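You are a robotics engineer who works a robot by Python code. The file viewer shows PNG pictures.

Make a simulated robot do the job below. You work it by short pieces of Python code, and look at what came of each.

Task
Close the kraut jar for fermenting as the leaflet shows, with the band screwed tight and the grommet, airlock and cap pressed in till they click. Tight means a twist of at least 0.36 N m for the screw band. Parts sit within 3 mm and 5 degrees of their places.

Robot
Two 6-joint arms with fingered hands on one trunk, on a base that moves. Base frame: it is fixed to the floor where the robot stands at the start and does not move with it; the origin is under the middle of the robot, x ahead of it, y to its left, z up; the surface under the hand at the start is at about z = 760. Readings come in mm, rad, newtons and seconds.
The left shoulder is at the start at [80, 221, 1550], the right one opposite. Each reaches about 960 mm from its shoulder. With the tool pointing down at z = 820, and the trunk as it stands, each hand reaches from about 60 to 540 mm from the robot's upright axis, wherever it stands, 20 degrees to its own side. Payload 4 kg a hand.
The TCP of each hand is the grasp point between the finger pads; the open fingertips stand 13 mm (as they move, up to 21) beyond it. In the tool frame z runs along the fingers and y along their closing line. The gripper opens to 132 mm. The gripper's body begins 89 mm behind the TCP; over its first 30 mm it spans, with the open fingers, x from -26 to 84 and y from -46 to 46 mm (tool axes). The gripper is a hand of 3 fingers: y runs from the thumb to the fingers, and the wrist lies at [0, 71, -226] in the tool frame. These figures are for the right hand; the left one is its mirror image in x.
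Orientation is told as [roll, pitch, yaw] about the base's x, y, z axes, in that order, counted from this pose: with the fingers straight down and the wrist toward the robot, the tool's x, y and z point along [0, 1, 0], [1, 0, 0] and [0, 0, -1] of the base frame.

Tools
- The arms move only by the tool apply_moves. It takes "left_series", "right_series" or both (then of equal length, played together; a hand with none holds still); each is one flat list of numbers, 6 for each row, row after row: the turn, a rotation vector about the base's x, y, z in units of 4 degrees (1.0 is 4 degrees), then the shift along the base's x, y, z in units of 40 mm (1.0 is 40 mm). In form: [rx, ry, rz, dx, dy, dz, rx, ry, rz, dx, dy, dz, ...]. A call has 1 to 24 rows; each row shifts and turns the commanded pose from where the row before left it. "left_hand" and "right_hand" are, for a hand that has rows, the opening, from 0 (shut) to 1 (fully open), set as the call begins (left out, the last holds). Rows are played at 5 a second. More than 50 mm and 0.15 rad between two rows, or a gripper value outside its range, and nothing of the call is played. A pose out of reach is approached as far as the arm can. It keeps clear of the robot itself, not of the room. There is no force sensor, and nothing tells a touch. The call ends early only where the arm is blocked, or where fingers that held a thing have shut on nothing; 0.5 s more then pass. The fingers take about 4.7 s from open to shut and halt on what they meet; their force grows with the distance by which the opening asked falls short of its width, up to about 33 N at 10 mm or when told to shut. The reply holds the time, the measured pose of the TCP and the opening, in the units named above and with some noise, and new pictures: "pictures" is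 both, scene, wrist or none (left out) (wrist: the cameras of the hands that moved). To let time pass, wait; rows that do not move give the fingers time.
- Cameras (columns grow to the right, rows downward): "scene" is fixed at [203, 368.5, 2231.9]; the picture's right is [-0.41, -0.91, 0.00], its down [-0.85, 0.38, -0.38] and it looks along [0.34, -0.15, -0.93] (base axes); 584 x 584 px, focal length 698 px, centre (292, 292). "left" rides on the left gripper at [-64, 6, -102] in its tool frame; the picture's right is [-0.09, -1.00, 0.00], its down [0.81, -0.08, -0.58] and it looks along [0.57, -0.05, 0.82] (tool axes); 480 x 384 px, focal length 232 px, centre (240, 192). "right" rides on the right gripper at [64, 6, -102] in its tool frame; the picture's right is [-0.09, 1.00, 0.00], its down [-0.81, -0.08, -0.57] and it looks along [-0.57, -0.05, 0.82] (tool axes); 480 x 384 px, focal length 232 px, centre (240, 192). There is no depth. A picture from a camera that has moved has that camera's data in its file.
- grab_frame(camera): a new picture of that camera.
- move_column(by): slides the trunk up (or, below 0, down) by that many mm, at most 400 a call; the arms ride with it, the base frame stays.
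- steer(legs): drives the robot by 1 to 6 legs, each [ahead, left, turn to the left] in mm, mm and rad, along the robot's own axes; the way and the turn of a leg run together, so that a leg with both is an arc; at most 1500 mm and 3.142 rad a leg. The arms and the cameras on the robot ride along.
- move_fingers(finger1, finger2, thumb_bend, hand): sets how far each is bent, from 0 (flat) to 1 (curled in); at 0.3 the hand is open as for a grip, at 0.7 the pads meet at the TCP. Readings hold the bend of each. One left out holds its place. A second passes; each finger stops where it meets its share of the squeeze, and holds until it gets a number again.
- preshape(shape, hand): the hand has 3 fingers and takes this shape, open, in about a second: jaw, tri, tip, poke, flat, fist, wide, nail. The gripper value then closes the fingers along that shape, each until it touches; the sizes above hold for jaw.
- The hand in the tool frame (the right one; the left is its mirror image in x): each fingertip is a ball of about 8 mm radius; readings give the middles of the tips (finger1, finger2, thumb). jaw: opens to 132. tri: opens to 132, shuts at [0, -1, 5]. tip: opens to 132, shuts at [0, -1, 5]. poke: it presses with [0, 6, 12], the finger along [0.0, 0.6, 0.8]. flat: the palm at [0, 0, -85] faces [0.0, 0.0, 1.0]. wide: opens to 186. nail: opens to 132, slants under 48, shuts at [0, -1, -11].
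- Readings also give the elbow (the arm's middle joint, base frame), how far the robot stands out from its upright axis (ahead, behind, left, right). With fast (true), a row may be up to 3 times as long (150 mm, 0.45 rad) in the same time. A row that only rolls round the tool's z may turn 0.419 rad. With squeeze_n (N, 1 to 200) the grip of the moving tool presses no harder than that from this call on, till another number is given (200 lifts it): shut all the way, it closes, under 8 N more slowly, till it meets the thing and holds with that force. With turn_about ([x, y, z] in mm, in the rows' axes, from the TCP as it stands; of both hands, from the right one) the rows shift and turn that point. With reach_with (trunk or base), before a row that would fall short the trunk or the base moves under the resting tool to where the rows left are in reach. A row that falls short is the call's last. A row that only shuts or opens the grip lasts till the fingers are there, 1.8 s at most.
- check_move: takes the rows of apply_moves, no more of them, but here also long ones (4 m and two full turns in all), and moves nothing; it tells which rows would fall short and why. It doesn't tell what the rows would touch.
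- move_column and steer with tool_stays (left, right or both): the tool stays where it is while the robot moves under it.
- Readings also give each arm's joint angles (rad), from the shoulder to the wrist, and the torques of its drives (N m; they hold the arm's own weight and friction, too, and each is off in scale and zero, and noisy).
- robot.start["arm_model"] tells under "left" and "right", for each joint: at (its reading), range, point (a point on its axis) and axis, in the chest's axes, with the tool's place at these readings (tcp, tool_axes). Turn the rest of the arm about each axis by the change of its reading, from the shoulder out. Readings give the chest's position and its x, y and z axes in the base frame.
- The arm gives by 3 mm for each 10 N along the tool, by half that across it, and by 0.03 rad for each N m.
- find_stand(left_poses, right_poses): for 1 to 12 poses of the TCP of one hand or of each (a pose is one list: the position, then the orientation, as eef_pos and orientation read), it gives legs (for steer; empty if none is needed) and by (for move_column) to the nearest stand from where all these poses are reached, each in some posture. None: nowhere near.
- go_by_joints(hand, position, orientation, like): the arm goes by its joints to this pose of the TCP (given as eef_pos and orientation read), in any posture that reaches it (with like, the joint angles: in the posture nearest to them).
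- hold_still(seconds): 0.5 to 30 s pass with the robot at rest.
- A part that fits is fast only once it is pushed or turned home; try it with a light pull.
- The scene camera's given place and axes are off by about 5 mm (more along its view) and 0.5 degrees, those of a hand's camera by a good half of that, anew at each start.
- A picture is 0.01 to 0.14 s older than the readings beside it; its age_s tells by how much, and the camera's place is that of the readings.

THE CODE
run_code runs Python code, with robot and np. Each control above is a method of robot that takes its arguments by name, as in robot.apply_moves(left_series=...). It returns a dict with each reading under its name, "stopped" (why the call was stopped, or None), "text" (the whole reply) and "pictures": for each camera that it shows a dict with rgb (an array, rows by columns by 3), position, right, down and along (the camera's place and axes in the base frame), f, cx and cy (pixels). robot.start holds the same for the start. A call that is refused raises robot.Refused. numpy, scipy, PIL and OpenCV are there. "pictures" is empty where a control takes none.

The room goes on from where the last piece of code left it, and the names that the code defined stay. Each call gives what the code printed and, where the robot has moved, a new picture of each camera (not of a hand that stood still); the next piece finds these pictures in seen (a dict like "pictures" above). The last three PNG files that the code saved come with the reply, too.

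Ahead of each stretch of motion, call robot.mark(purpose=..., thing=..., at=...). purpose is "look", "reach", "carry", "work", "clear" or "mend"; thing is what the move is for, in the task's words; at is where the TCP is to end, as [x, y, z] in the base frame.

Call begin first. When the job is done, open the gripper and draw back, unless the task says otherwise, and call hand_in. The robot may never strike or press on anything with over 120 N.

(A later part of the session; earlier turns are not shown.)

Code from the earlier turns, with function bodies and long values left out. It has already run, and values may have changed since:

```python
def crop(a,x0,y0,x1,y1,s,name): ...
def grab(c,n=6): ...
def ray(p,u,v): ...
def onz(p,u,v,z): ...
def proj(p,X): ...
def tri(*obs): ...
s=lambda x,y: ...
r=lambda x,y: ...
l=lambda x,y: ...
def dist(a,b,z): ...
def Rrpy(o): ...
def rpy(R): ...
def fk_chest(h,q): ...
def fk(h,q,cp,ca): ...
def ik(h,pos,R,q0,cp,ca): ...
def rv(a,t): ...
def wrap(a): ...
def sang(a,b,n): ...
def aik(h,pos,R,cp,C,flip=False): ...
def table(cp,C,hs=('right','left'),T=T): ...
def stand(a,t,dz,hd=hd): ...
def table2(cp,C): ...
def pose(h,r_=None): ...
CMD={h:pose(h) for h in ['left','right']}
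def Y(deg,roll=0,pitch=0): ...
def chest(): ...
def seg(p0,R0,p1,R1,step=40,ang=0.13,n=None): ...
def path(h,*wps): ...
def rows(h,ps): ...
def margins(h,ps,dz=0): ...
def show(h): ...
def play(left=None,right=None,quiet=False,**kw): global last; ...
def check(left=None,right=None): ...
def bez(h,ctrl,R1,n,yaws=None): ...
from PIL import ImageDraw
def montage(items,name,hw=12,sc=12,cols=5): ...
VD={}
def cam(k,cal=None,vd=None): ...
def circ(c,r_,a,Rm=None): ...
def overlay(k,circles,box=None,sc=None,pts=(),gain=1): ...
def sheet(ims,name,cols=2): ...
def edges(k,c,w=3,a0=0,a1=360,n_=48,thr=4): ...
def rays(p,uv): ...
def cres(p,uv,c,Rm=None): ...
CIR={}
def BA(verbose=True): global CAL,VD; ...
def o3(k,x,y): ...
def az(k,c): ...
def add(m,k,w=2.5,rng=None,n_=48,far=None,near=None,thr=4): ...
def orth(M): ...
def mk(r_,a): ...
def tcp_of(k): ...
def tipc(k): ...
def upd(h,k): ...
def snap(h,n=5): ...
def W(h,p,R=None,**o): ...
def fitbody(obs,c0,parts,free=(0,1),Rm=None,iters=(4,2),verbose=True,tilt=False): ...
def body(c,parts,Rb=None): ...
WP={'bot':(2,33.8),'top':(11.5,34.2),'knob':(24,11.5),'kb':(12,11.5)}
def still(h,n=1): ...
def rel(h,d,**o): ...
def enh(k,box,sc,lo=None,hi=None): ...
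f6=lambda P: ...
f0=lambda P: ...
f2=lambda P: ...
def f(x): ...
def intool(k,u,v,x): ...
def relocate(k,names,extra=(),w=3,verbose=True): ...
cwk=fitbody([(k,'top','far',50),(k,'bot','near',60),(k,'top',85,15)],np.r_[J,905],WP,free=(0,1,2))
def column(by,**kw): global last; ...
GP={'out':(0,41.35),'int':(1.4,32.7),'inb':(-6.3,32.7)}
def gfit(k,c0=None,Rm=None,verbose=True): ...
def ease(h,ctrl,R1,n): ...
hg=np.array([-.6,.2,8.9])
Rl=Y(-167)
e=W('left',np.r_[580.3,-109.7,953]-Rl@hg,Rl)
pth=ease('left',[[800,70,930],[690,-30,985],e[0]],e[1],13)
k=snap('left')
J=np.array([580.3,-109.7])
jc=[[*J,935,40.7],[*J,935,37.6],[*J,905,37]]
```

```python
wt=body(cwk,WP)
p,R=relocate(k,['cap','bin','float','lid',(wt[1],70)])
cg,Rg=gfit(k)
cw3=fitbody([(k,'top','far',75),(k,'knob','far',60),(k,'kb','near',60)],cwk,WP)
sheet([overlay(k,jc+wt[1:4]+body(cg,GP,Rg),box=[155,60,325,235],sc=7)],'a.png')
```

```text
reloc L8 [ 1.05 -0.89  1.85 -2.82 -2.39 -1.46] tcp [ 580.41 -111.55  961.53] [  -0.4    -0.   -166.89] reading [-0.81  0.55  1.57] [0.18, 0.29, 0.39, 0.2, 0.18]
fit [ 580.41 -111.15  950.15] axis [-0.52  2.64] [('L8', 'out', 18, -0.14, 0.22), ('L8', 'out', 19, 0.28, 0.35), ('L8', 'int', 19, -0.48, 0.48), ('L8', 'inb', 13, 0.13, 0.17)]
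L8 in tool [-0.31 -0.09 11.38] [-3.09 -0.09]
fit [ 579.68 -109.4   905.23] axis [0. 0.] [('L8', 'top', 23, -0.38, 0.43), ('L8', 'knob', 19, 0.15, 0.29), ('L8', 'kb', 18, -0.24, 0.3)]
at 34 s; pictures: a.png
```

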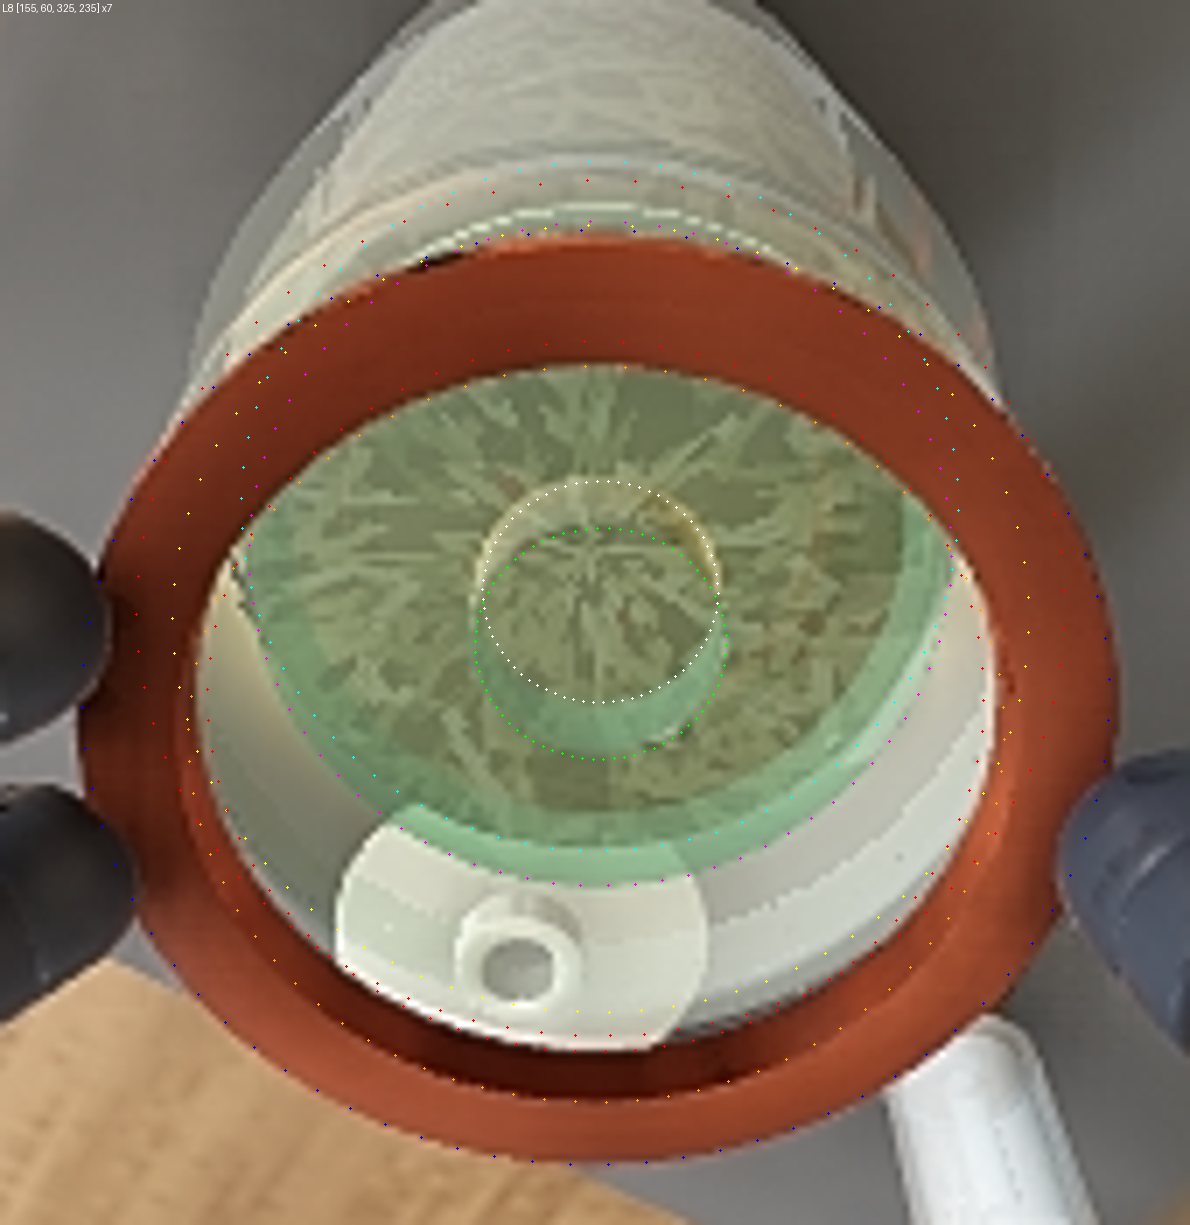

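```python
c=CMD['left'][0]
play(left=path('left',(c+[-.6,1.5,-5],None,dict(n=2)),(c+[-.6,1.5,-15.8],None,dict(n=3))))
k=snap('left');p,R=relocate(k,['cap','bin','float',(wt[1],70)])
cg,Rg=gfit(k)
cw3=fitbody([(k,'top','far',75),(k,'knob','far',60),(k,'kb','near',60)],cwk,WP)
sheet([overlay(k,jc+wt[1:4]+body(cg,GP,Rg),box=[155,60,325,235],sc=6)],'a.png')
```

```text
left t 35.5 pos [ 579.2 -107.7  948.5] err [-5.04  2.38  6.81] rot err deg [0.13 0.18 0.19] yaw -166.8 w 73.2 stopped None chest z 1415.8
   tips [[-11.2, 45.0, 5.1], [11.7, 44.3, 4.9], [-0.3, -47.5, 4.0]] bend [0.48, 0.48, 0.48] q [-0.756, 0.204, 0.0, 1.829, -0.665, -1.724, -2.124] tau [1.08, 11.37, 0.4, 5.4, -0.09, 0.21, -0.19]
L9 est [ 579.16 -108.06  948.73] rpy [  -0.43    0.13 -166.85] off [-5.08  2.03  7.04] cam-tcp [-0.07 -0.71  0.46]
reloc L9 [ 0.82 -0.67  1.82 -1.89 -1.93 -1.78] tcp [ 579.89 -108.87  947.2 ] [  -0.29    0.01 -166.9 ] reading [-0.69  1.17  1.3 ] [0.17, 0.35, 0.19, 0.2]
fit [ 579.83 -108.59  936.66] axis [-1.29 -0.53] [('L9', 'out', 18, -0.15, 0.23), ('L9', 'out', 20, 0.25, 0.28), ('L9', 'int', 18, -0.56, 0.61), ('L9', 'inb', 16, 0.2, 0.21)]
L9 in tool [-0.24 -0.   10.54] [-0.07  1.36]
fit [ 579.69 -109.15  905.23] axis [0. 0.] [('L9', 'top', 25, -0.78, 0.8), ('L9', 'knob', 18, 0.06, 0.13), ('L9', 'kb', 19, -0.19, 0.34)]
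at 36 s; pictures: scene, left, a.png
```

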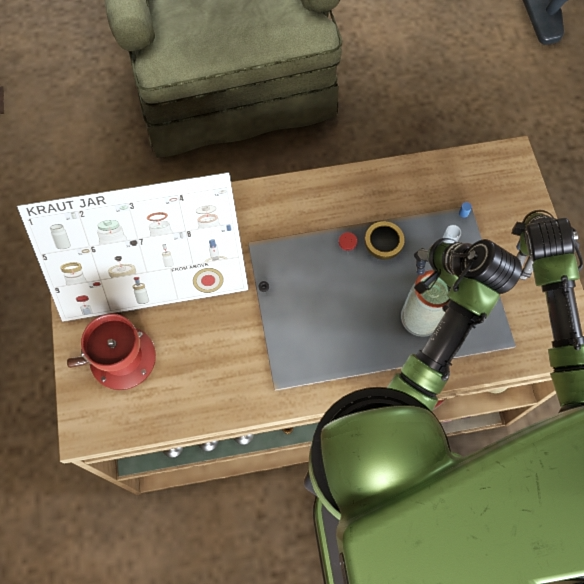

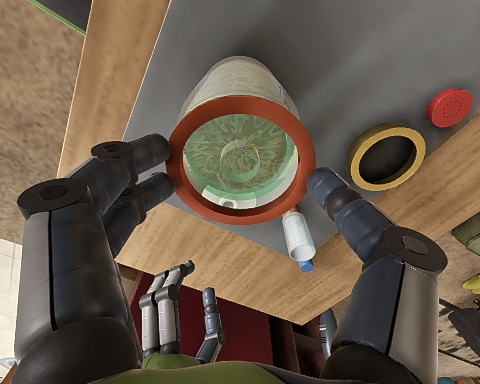

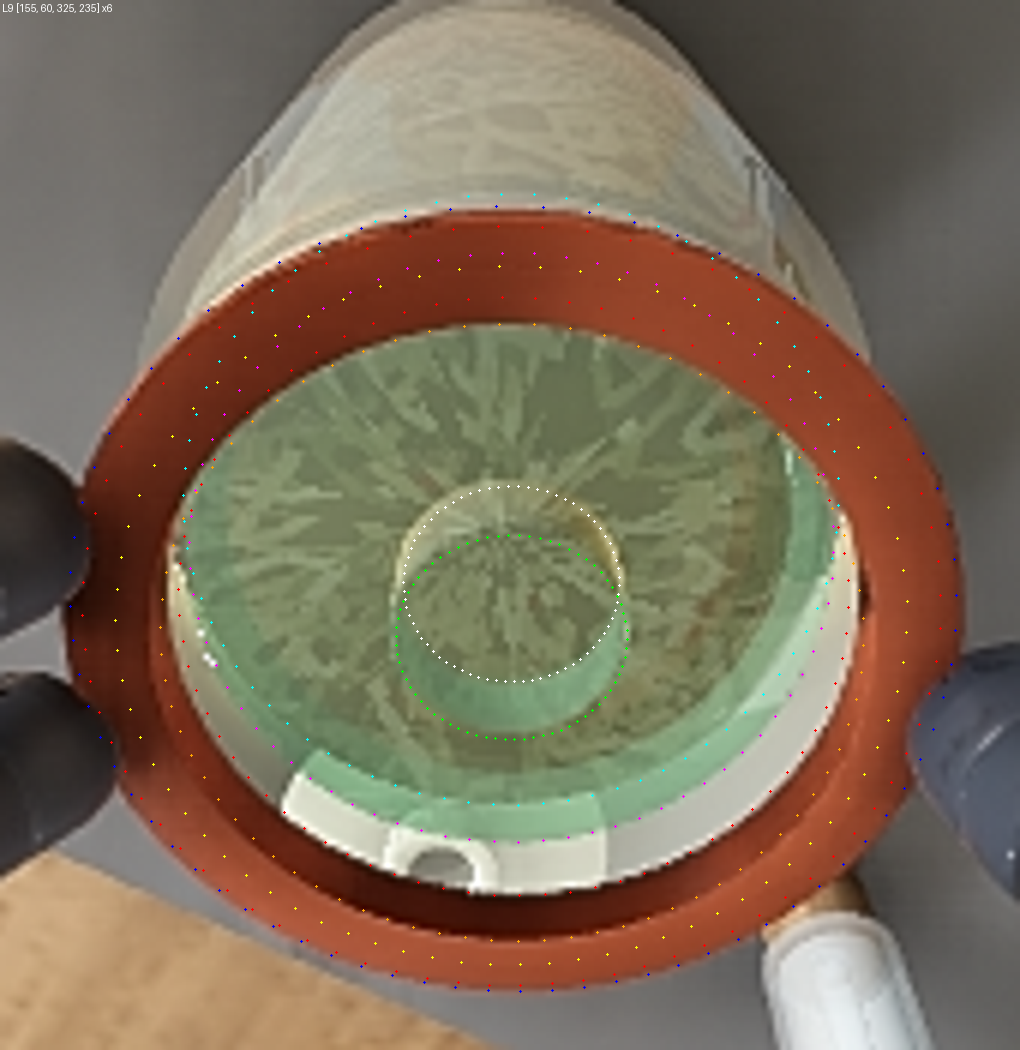

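```python
c=CMD['left'][0]
play(left=path('left',(c+[0,-1.5,0.3],None,dict(n=1)),(c+[0,-1.6,-1.5],None,dict(n=2))))
k=snap('left');p,R=relocate(k,['cap','bin','float',(wt[1],70)])
cg,Rg=gfit(k)
cw3=fitbody([(k,'top','far',75),(k,'knob','far',60),(k,'kb','near',60)],cwk,WP)
sheet([overlay(k,wt[1:4]+body(cg,GP,Rg),box=[155,60,325,235],sc=6)],'a.png')
```

```text
left t 36.3 pos [ 578.9 -108.4  946.5] err [-5.34  3.28  6.31] rot err deg [0.14 0.12 0.19] yaw -166.8 w 73.3 stopped None chest z 1415.8
   tips [[-11.2, 45.0, 5.1], [11.7, 44.3, 4.9], [-0.3, -47.5, 4.0]] bend [0.48, 0.48, 0.48] q [-0.756, 0.206, 0.0, 1.824, -0.667, -1.721, -2.121] tau [1.08, 12.11, 0.48, 4.34, 0.29, 0.53, -0.04]
L10 est [ 578.98 -108.8   947.52] rpy [  -0.45    0.21 -166.82] off [-5.26  2.88  7.34] cam-tcp [ 0.16 -0.8   2.04]
reloc L10 [ 0.9  -1.09  2.55 -2.07 -2.56 -1.65] tcp [ 579.87 -109.74  945.96] [  -0.3     0.09 -166.86] reading [-0.97  1.34  0.54] [0.15, 0.38, 0.19, 0.3]
fit [ 579.65 -109.    936.75] axis [-1.24 -0.61] [('L10', 'out', 18, -0.09, 0.18), ('L10', 'out', 20, 0.37, 0.37), ('L10', 'int', 20, -0.55, 0.55), ('L10', 'inb', 16, 0.13, 0.21)]
L10 in tool [-0.73  0.06  9.22] [0.01 1.25]
fit [ 579.59 -109.36  905.23] axis [0. 0.] [('L10', 'top', 24, -0.58, 0.7), ('L10', 'knob', 19, 0.18, 0.29), ('L10', 'kb', 19, -0.21, 0.35)]
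at 36 s; pictures: scene, a.png
```

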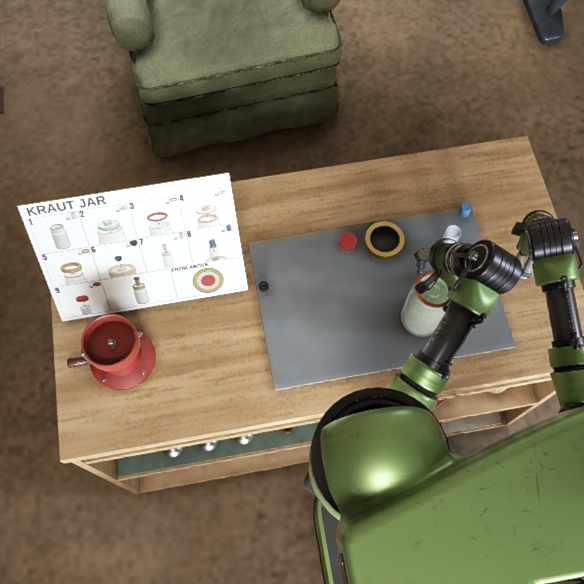

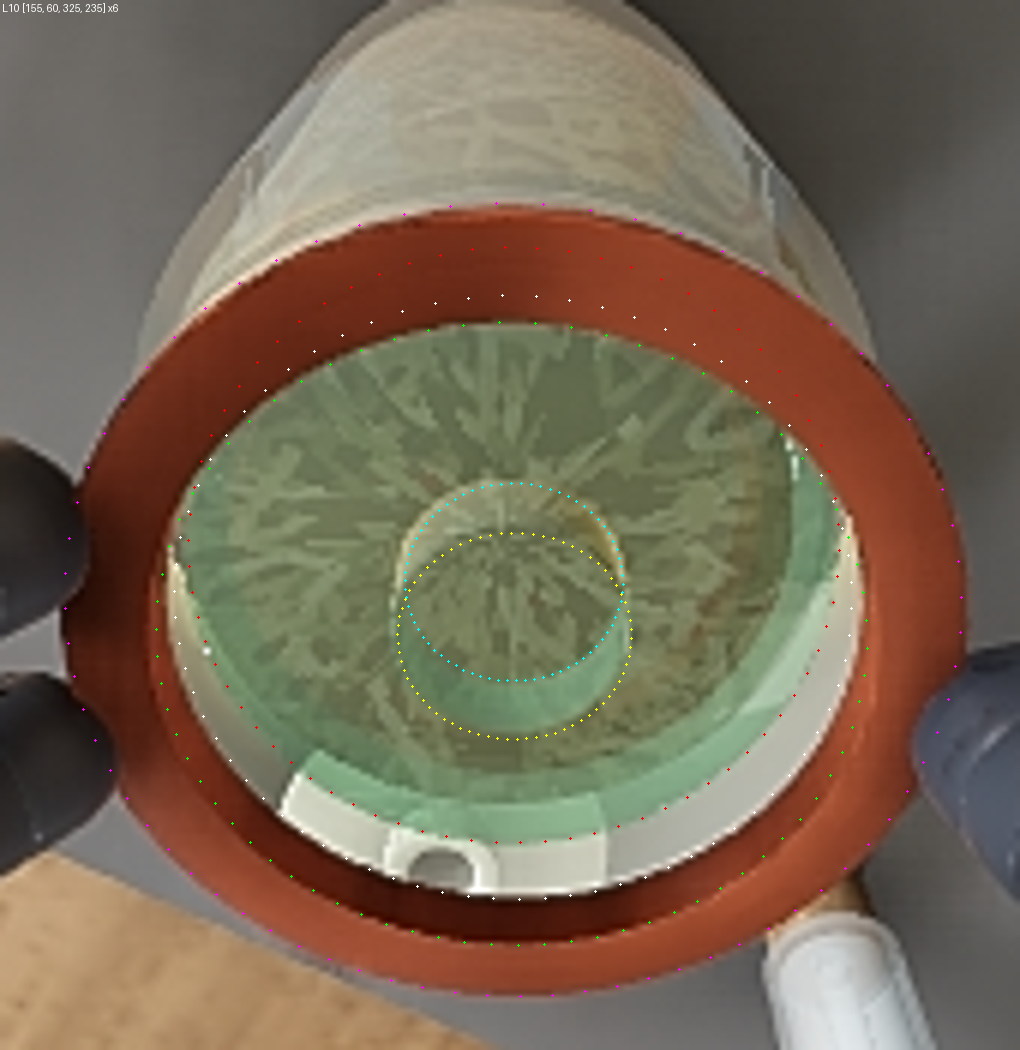

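```python
for k_ in ['R7','R9']: print(k_,VD[k_])
X=np.array([580,-109.7,905.2]);ims=[]
for k_ in ['L8','L10','R7','R9','R6','R8']:
    u,v=np.round(proj(cam(k_),X)).astype(int);im=enh(k_,[u-25,v-25,u+25,v+25],10);d=ImageDraw.Draw(im);d.line([244,250,256,250],fill='red');d.line([250,244,250,256],fill='red');d.text((3,3),f'{k_} {u},{v}',fill='red');ims.append(im);print(k_,proj(cam(k_),X))
sheet(ims,'a.png',3)
obs=[(k_,pn,m,hf) for k_ in ['L8','L9','L10'] for pn,m,hf in [('top','far',70),('bot','far',50),('knob','far',60),('kb','near',60)]]+[('R9','top','far',50),('R9','bot','near',60),('R9','top',85,15),('R9','knob','far',60)]
fitbody(obs,cwk,WP,free=(0,1,2))
ks=snap('scene');kr=snap('right')
sheet([overlay(ks,body(cg+[0,0,1.7],GP)[:2],sc=14),enh('L8',[160,60,320,200],6),enh('R9',[170,65,310,205],6),enh('R7',[170,65,320,205],6)],'b.png')
```

```text
R7 [-0.42  0.41  0.2  -0.67 -0.59  0.17]
R9 [ 0.32 -0.16  0.57  0.08  0.51  0.27]
L8 [240.3  138.45]
L10 [240.15 149.69]
R7 [243.86 136.83]
R9 [239.92 133.43]
R6 [247.92 233.13]
R8 [243.84 163.42]
fit [ 579.56 -109.33  905.56] axis [0. 0.] [('L8', 'top', 21, -0.31, 0.37), ('L8', 'bot', 12, -1.75, 1.75), ('L8', 'knob', 17, 0.22, 0.35), ('L8', 'kb', 18, -0.16, 0.26), ('L9', 'top', 21, -0.45, 0.48), ('L9', 'bot', 14, -1.77, 1.77), ('L9', 'knob', 19, 0.38, 0.54), ('L9', 'kb', 20, -0.49, 0.52), ('L10', 'top', 21, -0.39, 0.42), ('L10', 'bot', 14, -1.82, 1.82), ('L10', 'knob', 19, 0.42, 0.54), ('L10', 'kb', 19, -0.35, 0.44), ('R9', 'top', 13, 0.16, 0.33), ('R9', 'bot', 19, 0.25, 0.57), ('R9', 'top', 4, -0.52, 0.86), ('R9', 'knob', 16, 0.54, 0.8)]
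R11 est [ 591.28 -333.62  866.78] rpy [ -0.03  -0.08 140.03] off [-6.84  3.05  1.05] cam-tcp [ 0.37 -0.24  1.15]
at 36 s; pictures: a.png, b.png
```

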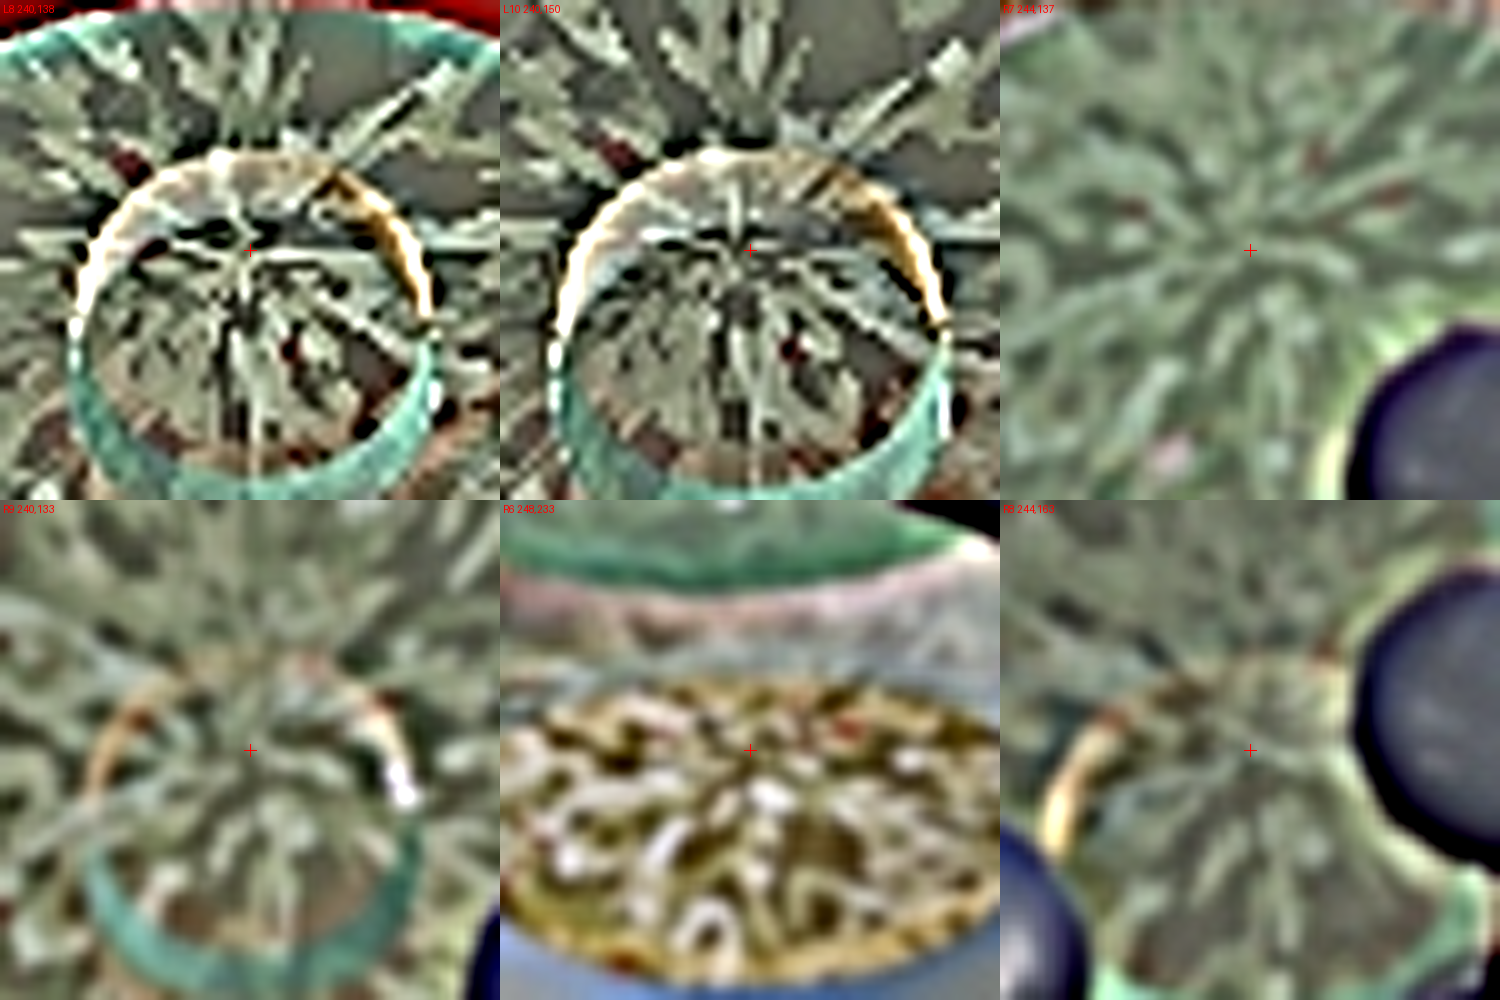

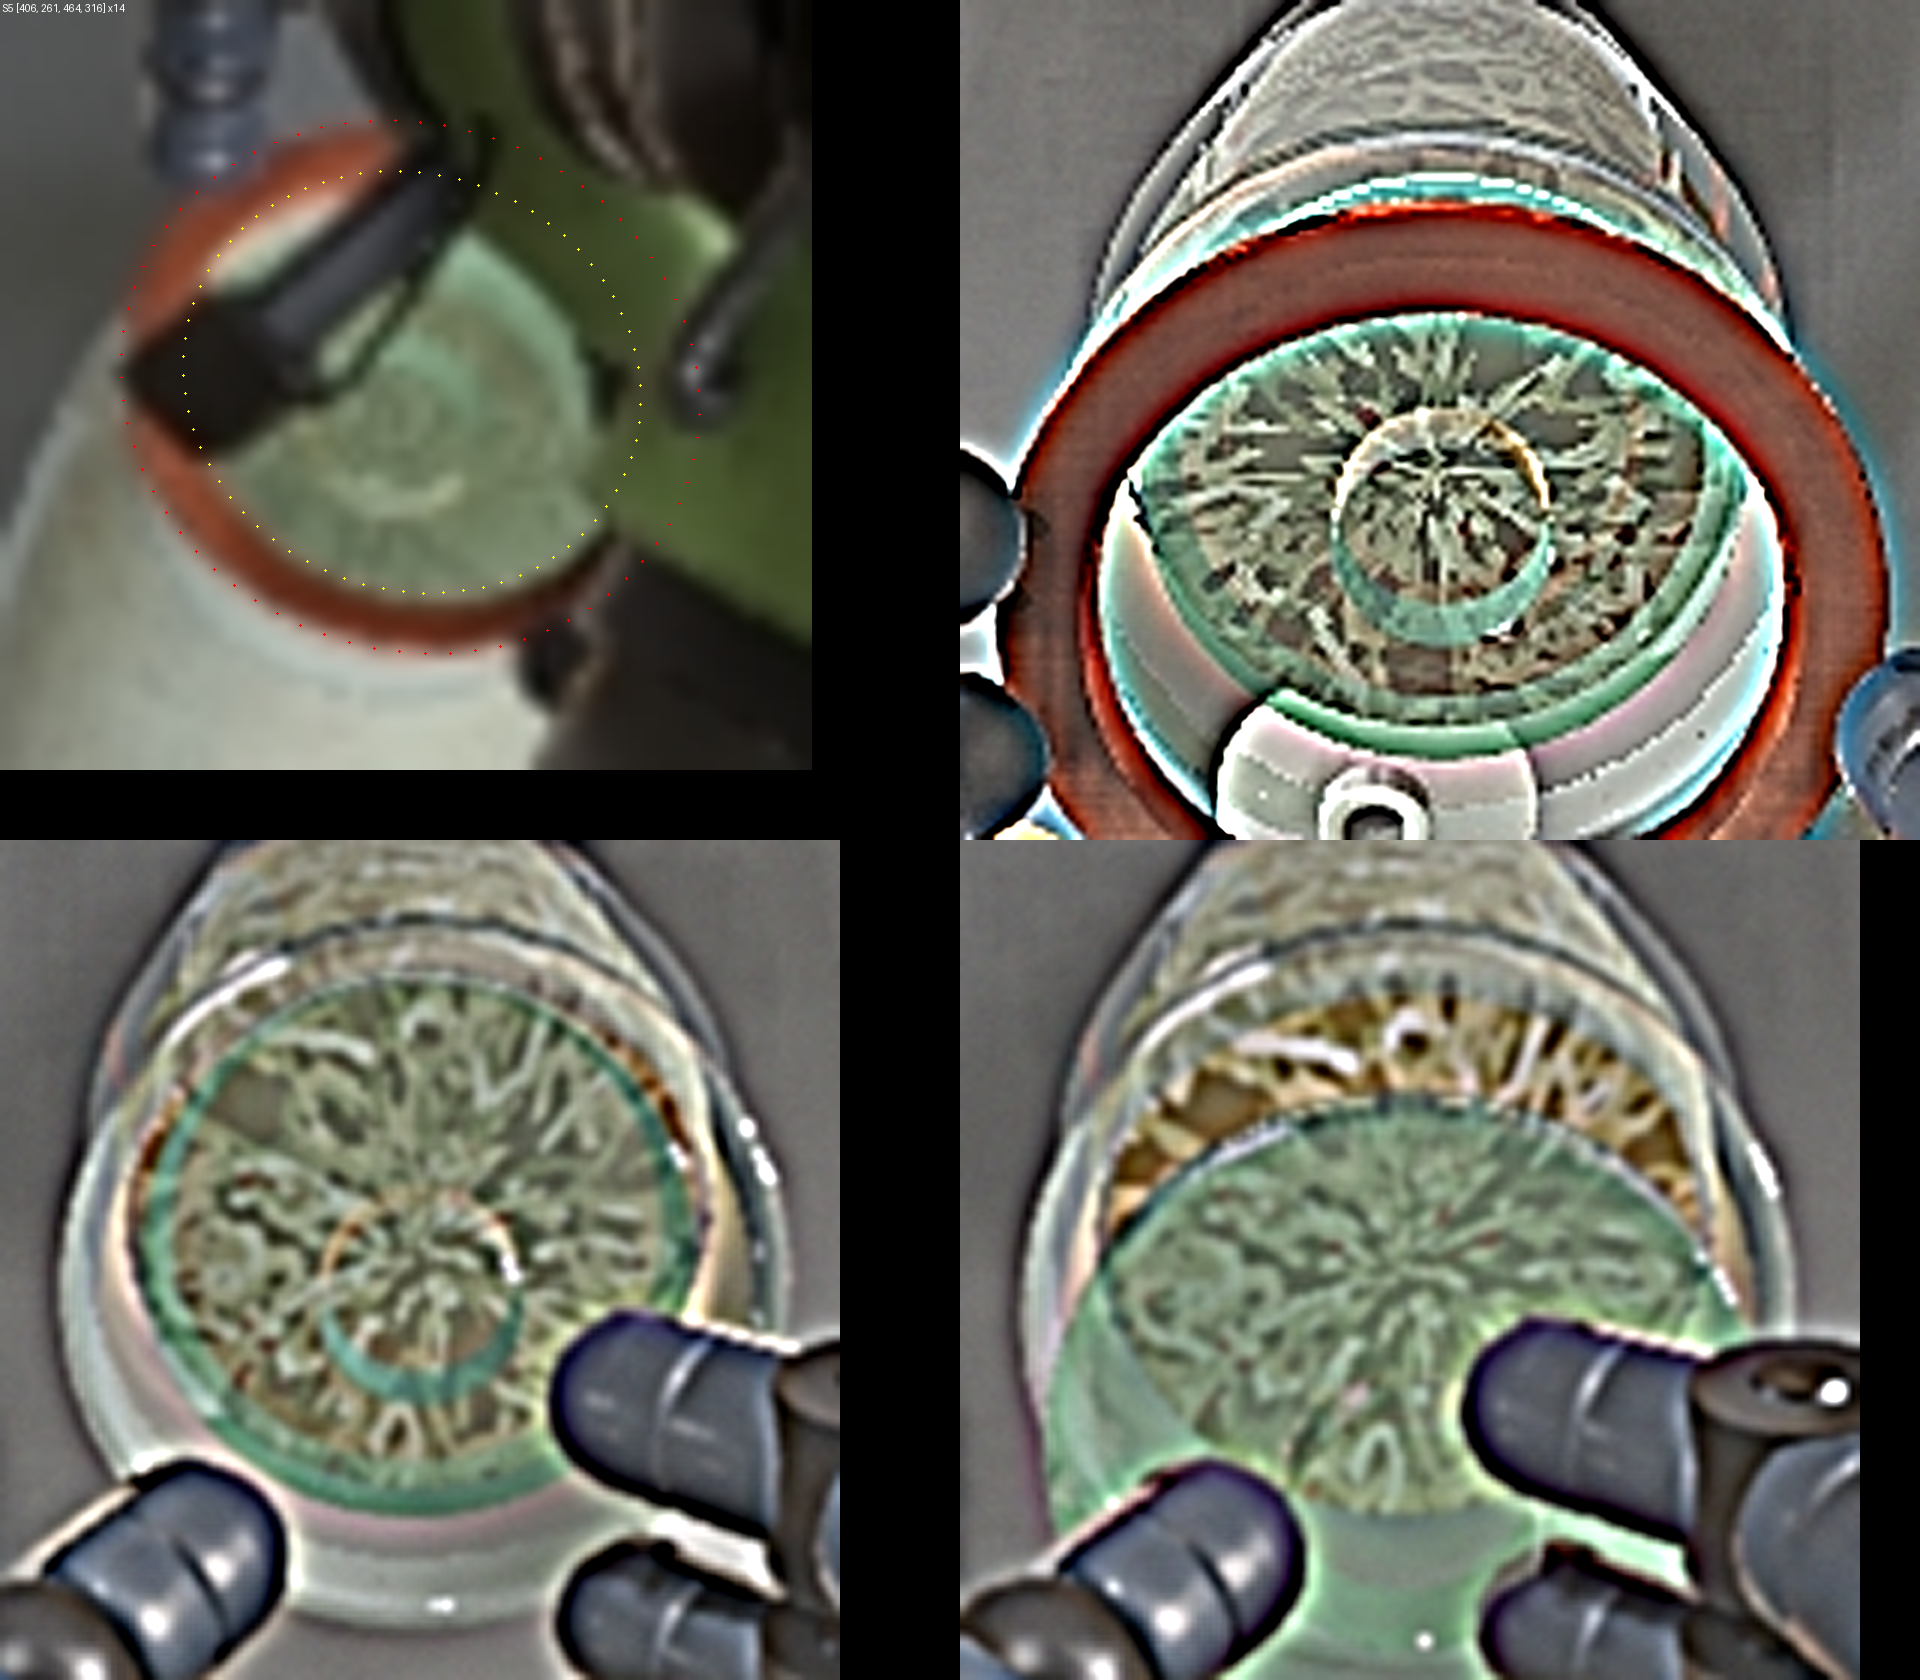

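```python
robot.mark(purpose='mend',thing='gasket',at=[579.3,-110.5,944])
c=CMD['left'][0]
play(left=path('left',(c+[-.2,-.4,4],None,dict(n=1)),(c+[-.4,-.9,4],None,dict(n=1)),(c+[-.4,-.9,-0.8],None,dict(n=3))))
k=snap('left');p,R=relocate(k,['cap','bin','float',(wt[1],70)])
cg,Rg=gfit(k)
cw3=fitbody([(k,'top','far',75),(k,'knob','far',60),(k,'kb','near',60)],cwk,WP)
sheet([overlay(k,wt[1:4]+body(cg,GP,Rg),box=[155,60,325,235],sc=6)],'a.png')
```

```text
left t 37.6 pos [ 579.1 -111.8  944.5] err [-4.74  0.78  5.11] rot err deg [0.13 0.18 0.19] yaw -166.8 w 73.0 stopped None chest z 1415.8
   tips [[-11.2, 45.0, 5.1], [11.7, 44.3, 4.9], [-0.3, -47.5, 4.0]] bend [0.48, 0.48, 0.48] q [-0.757, 0.208, 0.0, 1.817, -0.665, -1.717, -2.117] tau [1.76, 12.58, 0.44, 4.49, 0.1, 0.74, -0.01]
L11 est [ 578.78 -111.44  945.58] rpy [  -0.47    0.11 -166.83] off [-5.06  1.15  6.2 ] cam-tcp [-0.63  0.73  2.17]
reloc L11 [ 1.26 -1.11  2.31 -2.81 -2.18 -0.38] tcp [ 579.64 -111.4   944.32] [  -0.32    0.01 -166.93] reading [-0.54 -0.4   0.18] [0.17, 0.37, 0.14, 0.22]
fit [ 579.84 -110.37  934.45] axis [-0.49  2.88] [('L11', 'out', 18, -0.07, 0.19), ('L11', 'out', 20, 0.38, 0.38), ('L11', 'int', 20, -0.46, 0.46), ('L11', 'inb', 16, 0.11, 0.19)]
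L11 in tool [-0.9  -0.43  9.87] [-3.23 -0.18]
fit [ 579.6  -109.39  905.23] axis [0. 0.] [('L11', 'top', 25, -0.65, 0.66), ('L11', 'knob', 19, 0.05, 0.21), ('L11', 'kb', 19, -0.18, 0.32)]
at 38 s; pictures: scene, a.png
```

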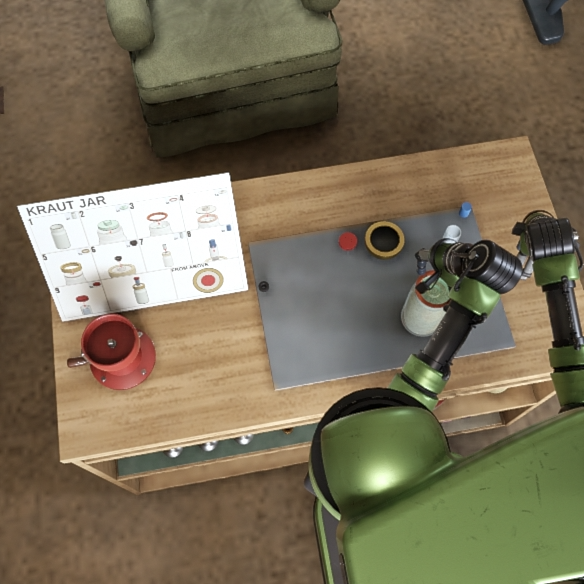

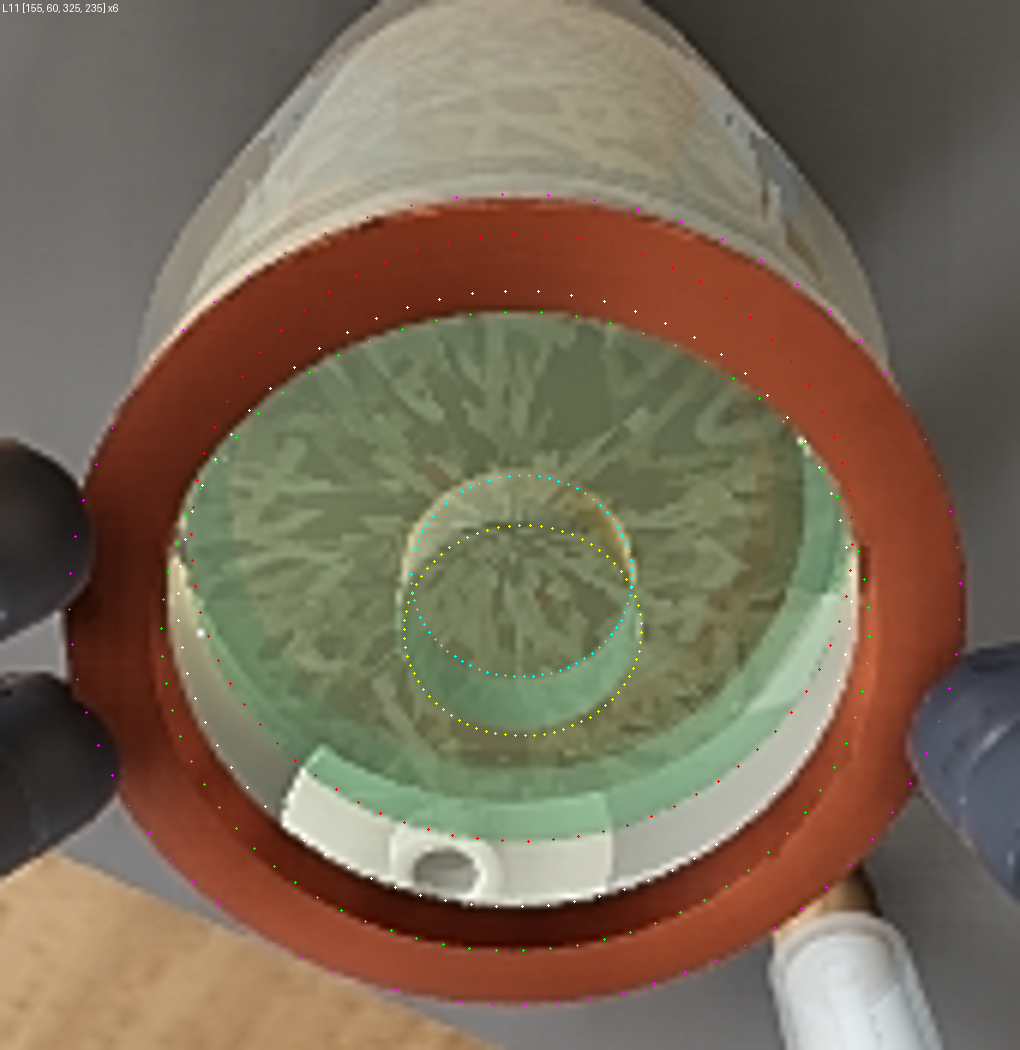

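```python
robot.mark(purpose='clear',thing='gasket',at=[580,-111,985])
play(left=still('left',3)+rel('left',[0,0,40],n=2),left_hand=0.95)
k=snap('left');p,R=relocate(k,['cap','bin','float',(wt[1],70)])
cg,Rg=gfit(k,cg);KG=k
sheet([overlay(k,wt[1:4]+body(cg,GP,Rg),sc=8)],'a.png')
cp,C=chest()
for dz in [0,40,80,110]:
    for h in ['right','left']:
        ys=np.arange(0,360,2);m=np.array([aik(h,[580,-110,936],Y(y),cp+[0,0,dz],C)[1] for y in ys])>0.04
        e=np.flatnonzero(m!=np.roll(m,1));print(dz,h,[(int(ys[i]),bool(m[i])) for i in e])
def side(h,azd,pitch):
    a=np.radians(azd);t=np.radians(pitch);z=np.array([np.cos(a)*np.cos(t),np.sin(a)*np.cos(t),-np.sin(t)]);y=np.array([-np.sin(a),np.cos(a),0])*(1 if h=='left' else -1)
    return np.array([np.cross(y,z),y,z]).T
for dz in [0,40,80,110]:
    print(dz,'left',[(a,round(float(aik('left',[580,-110,806],side('left',a,10),cp+[0,0,dz],C)[1]),2)) for a in range(-135,-20,15)])
    print(dz,'right',[(a,round(float(aik('right',[580,-110,806],side('right',a,10),cp+[0,0,dz],C)[1]),2)) for a in range(-15,110,15)])
print(aik('left',[580,-110,806],side('left',-75,10),cp,C),aik('right',[580,-110,806],side('right',45,10),cp,C))
```

```text
left t 40.2 pos [ 579.4 -111.4  985.8] err [-4.44  1.18  6.41] rot err deg [0.02 0.15 0.19] yaw -166.8 w 125.1 stopped None chest z 1415.7
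   tips [[-11.9, 71.1, 4.2], [12.0, 70.9, 5.5], [-0.3, -72.0, 4.1]] bend [0.32, 0.32, 0.33] q [-0.757, 0.246, 0.0, 1.888, -0.679, -1.805, -2.185] tau [2.09, 14.64, 0.44, 5.88, -0.28, 0.46, -0.21]
L12 est [ 579.41 -111.45  985.65] rpy [  -0.32    0.13 -166.82] off [-4.43  1.13  6.26] cam-tcp [ 0.02 -0.1  -0.31]
reloc L12 [ 0.43 -1.59  1.5  -0.69 -1.72 -1.39] tcp [ 579.51 -111.07  983.4 ] [  -0.24    0.02 -166.84] reading [-0.11 -0.33  2.4 ] [0.11, 0.31, 0.18, 0.14]
fit [ 579.82 -110.35  933.47] axis [-0.96  3.71] [('L12', 'out', 17, 0.01, 0.11), ('L12', 'out', 20, 0.29, 0.33), ('L12', 'int', 20, -0.33, 0.33), ('L12', 'inb', 16, -0.06, 0.18)]
L12 in tool [-0.43 -0.45 49.92] [-4.07  0.08]
0 right [(104, True), (182, False), (200, True), (278, False)]
0 left [(42, True), (122, False), (142, True), (224, False)]
40 right [(96, True), (182, False), (200, True), (286, False)]
40 left [(34, True), (124, False), (140, True), (232, False)]
80 right [(88, True), (184, False), (200, True), (294, False)]
80 left [(24, True), (124, False), (140, True), (240, False)]
110 right [(80, True), (184, False), (198, True), (302, False)]
110 left [(16, True), (124, False), (140, True), (248, False)]
0 left [(-135, -1.08), (-120, -0.72), (-105, -0.34), (-90, 0.2), (-75, 0.43), (-60, 0.73), (-45, 0.95), (-30, 0.54)]
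0 right [(-15, -0.01), (0, 0.83), (15, 0.83), (30, 0.49), (45, 0.22), (60, 0.05), (75, -0.3), (90, -0.64), (105, -0.96)]
40 left [(-135, -1.37), (-120, -1.02), (-105, -0.66), (-90, -0.31), (-75, 0.38), (-60, 0.61), (-45, 0.73), (-30, 0.38)]
40 right [(-15, -0.07), (0, 0.77), (15, 0.79), (30, 0.5), (45, 0.28), (60, -0.28), (75, -0.61), (90, -0.95), (105, -1.25)]
80 left [(-135, -1.66), (-120, -1.33), (-105, -0.98), (-90, -0.65), (-75, -0.35), (-60, 0.21), (-45, 0.41), (-30, 0.26)]
80 right [(-15, -0.12), (0, 0.58), (15, 0.5), (30, 0.29), (45, -0.32), (60, -0.62), (75, -0.94), (90, -1.26), (105, -1.55)]
110 left [(-135, -1.89), (-120, -1.56), (-105, -1.23), (-90, -0.9), (-75, -0.61), (-60, -0.39), (-45, -0.24), (-30, -0.07)]
110 right [(-15, -0.14), (0, 0.28), (15, 0.09), (30, -0.34), (45, -0.59), (60, -0.88), (75, -1.19), (90, -1.5), (105, -1.78)]
(array([-0.11,  0.06,  0.  ,  1.  ,  1.41, -1.58, -0.4 ]), np.float64(0.42634772943132737)) (array([ 0.16,  0.05,  0.  ,  1.02,  1.29, -1.78, -0.44]), np.float64(0.2246797665114011))
at 40 s; pictures: scene, left, a.png
```

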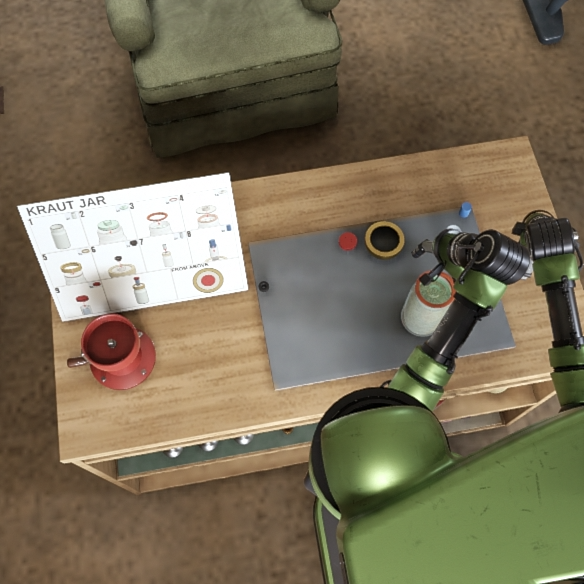

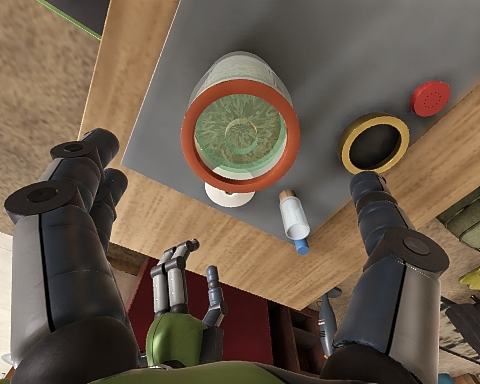

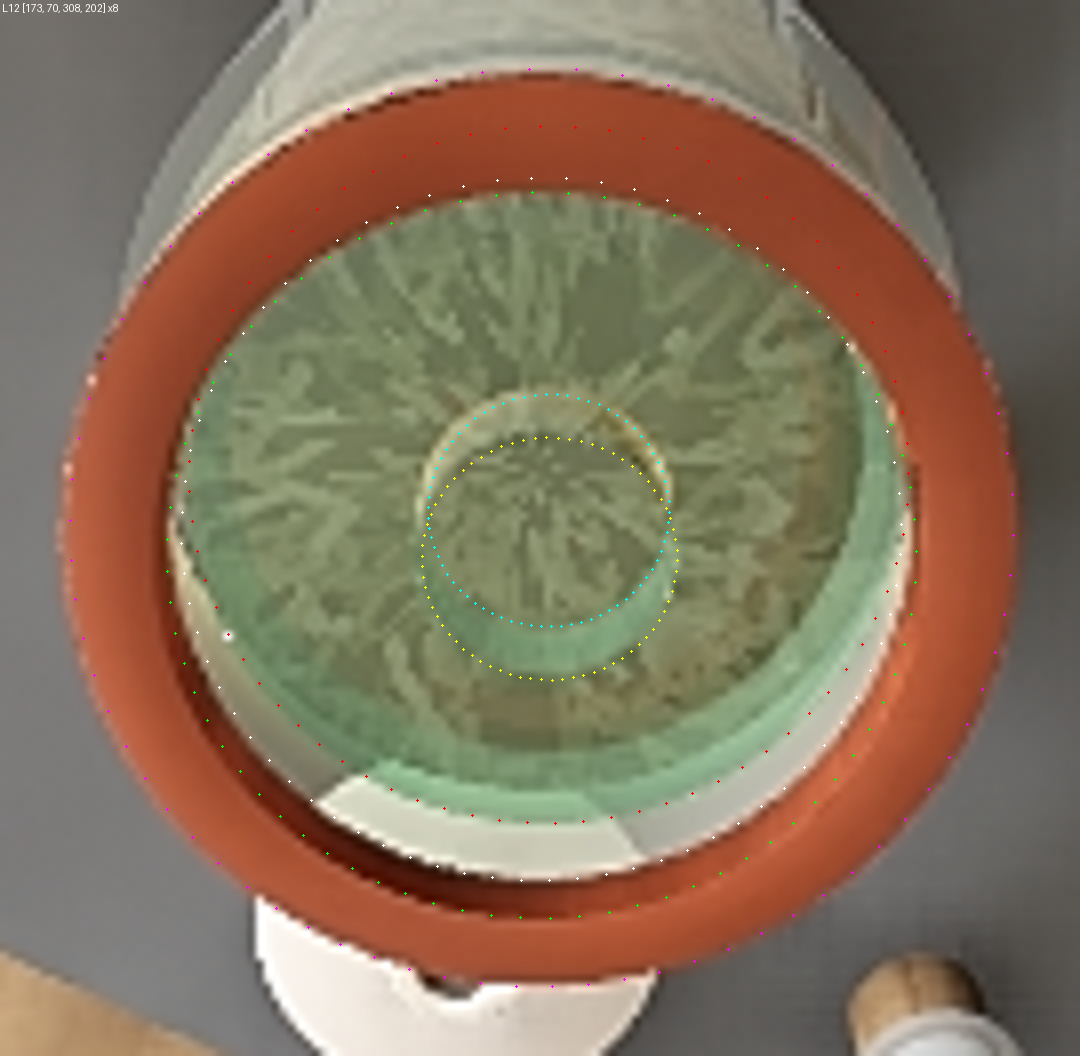

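```python
for dz in [-40,0,60,110,140,165]:
    print(dz,[(a,round(float(aik('left',[580,-110,822],side('right',a,30),cp+[0,0,dz],C)[1]),2)) for a in range(-135,-40,10)])
    print('   pre',[(a,round(float(aik('left',np.array([580,-110,822])-110*side('right',a,0)[:,2]+[0,0,40],side('right',a,30),cp+[0,0,dz],C)[1]),2)) for a in range(-135,-40,10)])
    ys=np.arange(0,360,2);m=np.array([aik('right',[580,-110,936],Y(y),cp+[0,0,dz],C)[1] for y in ys])>0.03
    e=np.flatnonzero(m!=np.roll(m,1));print('   right',[(int(ys[i]),bool(m[i])) for i in e])
for a in [-100,-85,-70]: print(aik('left',[580,-110,822],side('right',a,30),cp+[0,0,110],C))
for dz in [0,-20,-40]: print(dz,'band',[(y,round(float(aik('right',[780,-116.5,783],Y(y),cp+[0,0,dz],C)[1]),2)) for y in range(120,260,10)])
```

```text
-40 [(-135, 0.18), (-125, 0.08), (-115, -0.04), (-105, -0.09), (-95, 0.19), (-85, 0.82), (-75, 0.8), (-65, 0.8), (-55, 0.82), (-45, 0.86)]
   pre [(-135, 0.19), (-125, 0.09), (-115, -0.0), (-105, -0.1), (-95, -0.07), (-85, 0.14), (-75, 0.52), (-65, 0.49), (-55, 0.5), (-45, 0.54)]
   right [(112, True), (182, False), (202, True), (270, False)]
0 [(-135, 0.31), (-125, 0.22), (-115, 0.12), (-105, -0.01), (-95, -0.04), (-85, 0.68), (-75, 0.89), (-65, 0.88), (-55, 0.91), (-45, 0.92)]
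   pre [(-135, 0.32), (-125, 0.21), (-115, 0.12), (-105, 0.03), (-95, -0.07), (-85, -0.03), (-75, 0.64), (-65, 0.58), (-55, 0.6), (-45, 0.67)]
   right [(104, True), (182, False), (200, True), (280, False)]
60 [(-135, 0.47), (-125, 0.48), (-115, 0.4), (-105, 0.33), (-95, 0.27), (-85, 0.19), (-75, 0.95), (-65, 0.95), (-55, 0.97), (-45, 0.97)]
   pre [(-135, 0.42), (-125, 0.42), (-115, 0.32), (-105, 0.24), (-95, 0.17), (-85, 0.08), (-75, 0.05), (-65, 0.64), (-55, 0.65), (-45, 0.73)]
   right [(92, True), (184, False), (200, True), (292, False)]
110 [(-135, -0.31), (-125, 0.23), (-115, 0.47), (-105, 0.61), (-95, 0.71), (-85, 0.12), (-75, 0.64), (-65, 0.81), (-55, 0.79), (-45, 0.73)]
   pre [(-135, -0.33), (-125, 0.38), (-115, 0.52), (-105, 0.45), (-95, 0.41), (-85, 0.43), (-75, 0.59), (-65, 0.71), (-55, 0.72), (-45, 0.77)]
   right [(80, True), (184, False), (198, True), (304, False)]
140 [(-135, -0.55), (-125, -0.35), (-115, 0.08), (-105, 0.36), (-95, 0.49), (-85, -0.04), (-75, 0.37), (-65, 0.62), (-55, 0.59), (-45, 0.52)]
   pre [(-135, -0.56), (-125, -0.23), (-115, 0.45), (-105, 0.6), (-95, 0.57), (-85, 0.66), (-75, 0.23), (-65, 0.76), (-55, 0.77), (-45, 0.77)]
   right [(70, True), (184, False), (198, True), (312, False)]
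165 [(-135, -0.76), (-125, -0.57), (-115, -0.39), (-105, -0.23), (-95, 0.22), (-85, -0.11), (-75, 0.21), (-65, 0.41), (-55, 0.37), (-45, 0.27)]
   pre [(-135, -0.75), (-125, -0.44), (-115, 0.16), (-105, 0.51), (-95, 0.7), (-85, 0.83), (-75, 0.08), (-65, 0.7), (-55, 0.82), (-45, 0.77)]
   right [(62, True), (186, False), (198, True), (320, False)]
(array([-0.25,  0.02,  0.  ,  0.98,  1.85, -0.46,  2.28]), np.float64(0.6671720078071456))
(array([-0.39, -0.08,  0.  ,  1.09,  2.74, -0.18,  1.59]), np.float64(0.12453659738834544))
(array([-0.59, -0.12,  0.  ,  1.13, -1.94, -0.38,  0.19]), np.float64(0.8155678303641993))
0 band [(120, -0.22), (130, 0.19), (140, 0.33), (150, 0.41), (160, 0.47), (170, 0.35), (180, 0.06), (190, -0.03), (200, 0.27), (210, 0.49), (220, 0.43), (230, 0.35), (240, 0.24), (250, 0.01)]
-20 band [(120, 0.23), (130, 0.36), (140, 0.46), (150, 0.53), (160, 0.57), (170, 0.32), (180, 0.04), (190, -0.04), (200, 0.24), (210, 0.5), (220, 0.54), (230, 0.48), (240, 0.39), (250, 0.27)]
-40 band [(120, 0.38), (130, 0.48), (140, 0.56), (150, 0.62), (160, 0.53), (170, 0.29), (180, 0.03), (190, -0.04), (200, 0.22), (210, 0.47), (220, 0.63), (230, 0.58), (240, 0.5), (250, 0.41)]
at 40 s; pictures: none, as the robot has not moved
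```

```python
J=np.array([579.6,-110.1]);Rs=side('right',-60,30)
e=W('left',[520,-6,865],Rs);pl=ease('left',[[565,-70,1000],[522,0,975],e[0]],e[1],12)
Rr=Y(140);gl=np.r_[CIR['lid'][:2],791]-2*Rr[:,1]
e=W('right',gl+[0,0,22],Rr);pr=still('right',5)+ease('right',[[610,-275,860],e[0]],e[1],7)
print(margins('left',pl),margins('right',pr));print([aik('left',*x,cp,C)[0][4:] for x in pl])
t_=robot.check_move(left_series=rows('left',pl),right_series=rows('right',pr));print(t_['text'])
if 'every row is in reach' in t_['text']:
    robot.mark(purpose='reach',thing='lid',at=list(gl))
    play(left=pl,right=pr,left_hand=1.0)
    kl=snap('left');k=snap('right');ks=snap('scene')
    G0=np.r_[579.8,-110.2,936.2]
    sheet([overlay(kl,body(G0,GP)+[[*J,905,37]],sc=9),overlay(ks,body(G0,GP),sc=14),overlay(k,[CIR['lid']],sc=5)],'a.png')
```

```text
[0.25 0.28 0.33 0.39 0.32 0.27 0.26 0.29 0.36 0.44 0.54 0.57] [0.31 0.31 0.31 0.31 0.31 0.34 0.38 0.43 0.48 0.53 0.56 0.58]
[array([-0.66, -1.76, -2.15]), array([-0.64, -1.73, -2.11]), array([-0.62, -1.68, -2.05]), array([-0.6 , -1.6 , -1.97]), array([-0.58, -1.5 , -1.87]), array([-0.58, -1.36, -1.75]), array([-0.6 , -1.19, -1.6 ]), array([-0.65, -1.01, -1.43]), array([-0.74, -0.86, -1.24]), array([-0.88, -0.73, -1.  ]), array([-1.04, -0.64, -0.76]), array([-1.19, -0.6 , -0.55])]
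every row is in reach
left fingertips at the last pose, as now bent (base frame): [[457.0, -40.0, 852.0], [463.0, -50.0, 873.0], [584.0, 27.0, 863.0]]
right fingertips at the last pose, as now bent (base frame): [[580.0, -241.0, 808.0], [596.0, -223.0, 808.0], [635.0, -271.0, 810.0]]
left t 43.7 pos [519.2  -5.7 863.7] err [-5.13  1.81  2.71] rot err deg [ 0.26  0.3  -0.16] yaw -150.3 w 131.0 stopped None chest z 1415.2
   tips [[-11.5, 74.2, 5.0], [12.0, 74.2, 4.6], [0.5, -75.2, 4.0]] bend [0.3, 0.3, 0.31] q [-0.668, -0.609, 0.0, 1.969, -1.19, -0.628, -0.545] tau [1.12, -0.96, 0.41, 7.17, -0.19, 0.4, -0.08]
right t 43.7 pos [ 609.7 -251.5  811.4] err [-8.15  3.54 -0.55] rot err deg [ 0.15  0.37 -0.14] yaw 140.0 w 44.7 stopped None chest z 1415.2
   tips [[12.5, 30.2, 4.9], [-12.3, 29.2, 5.4], [-0.1, -30.8, 4.3]] bend [0.57, 0.57, 0.56] q [-0.195, 0.021, 0.0, 1.651, -0.445, -1.124, -2.412] tau [1.09, 9.73, 0.44, 6.49, -0.51, 0.36, 0.25]
L13 est [519.46  -5.73 864.5 ] rpy [  59.78    0.16 -150.34] off [-4.87  1.78  3.51] cam-tcp [ 0.52 -0.05  1.6 ]
R12 est [ 610.24 -251.86  811.31] rpy [  0.02  -0.05 140.05] off [-7.61  3.18 -0.64] cam-tcp [ 1.09 -0.72 -0.17]
at 44 s; pictures: scene, right, left, a.png
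```

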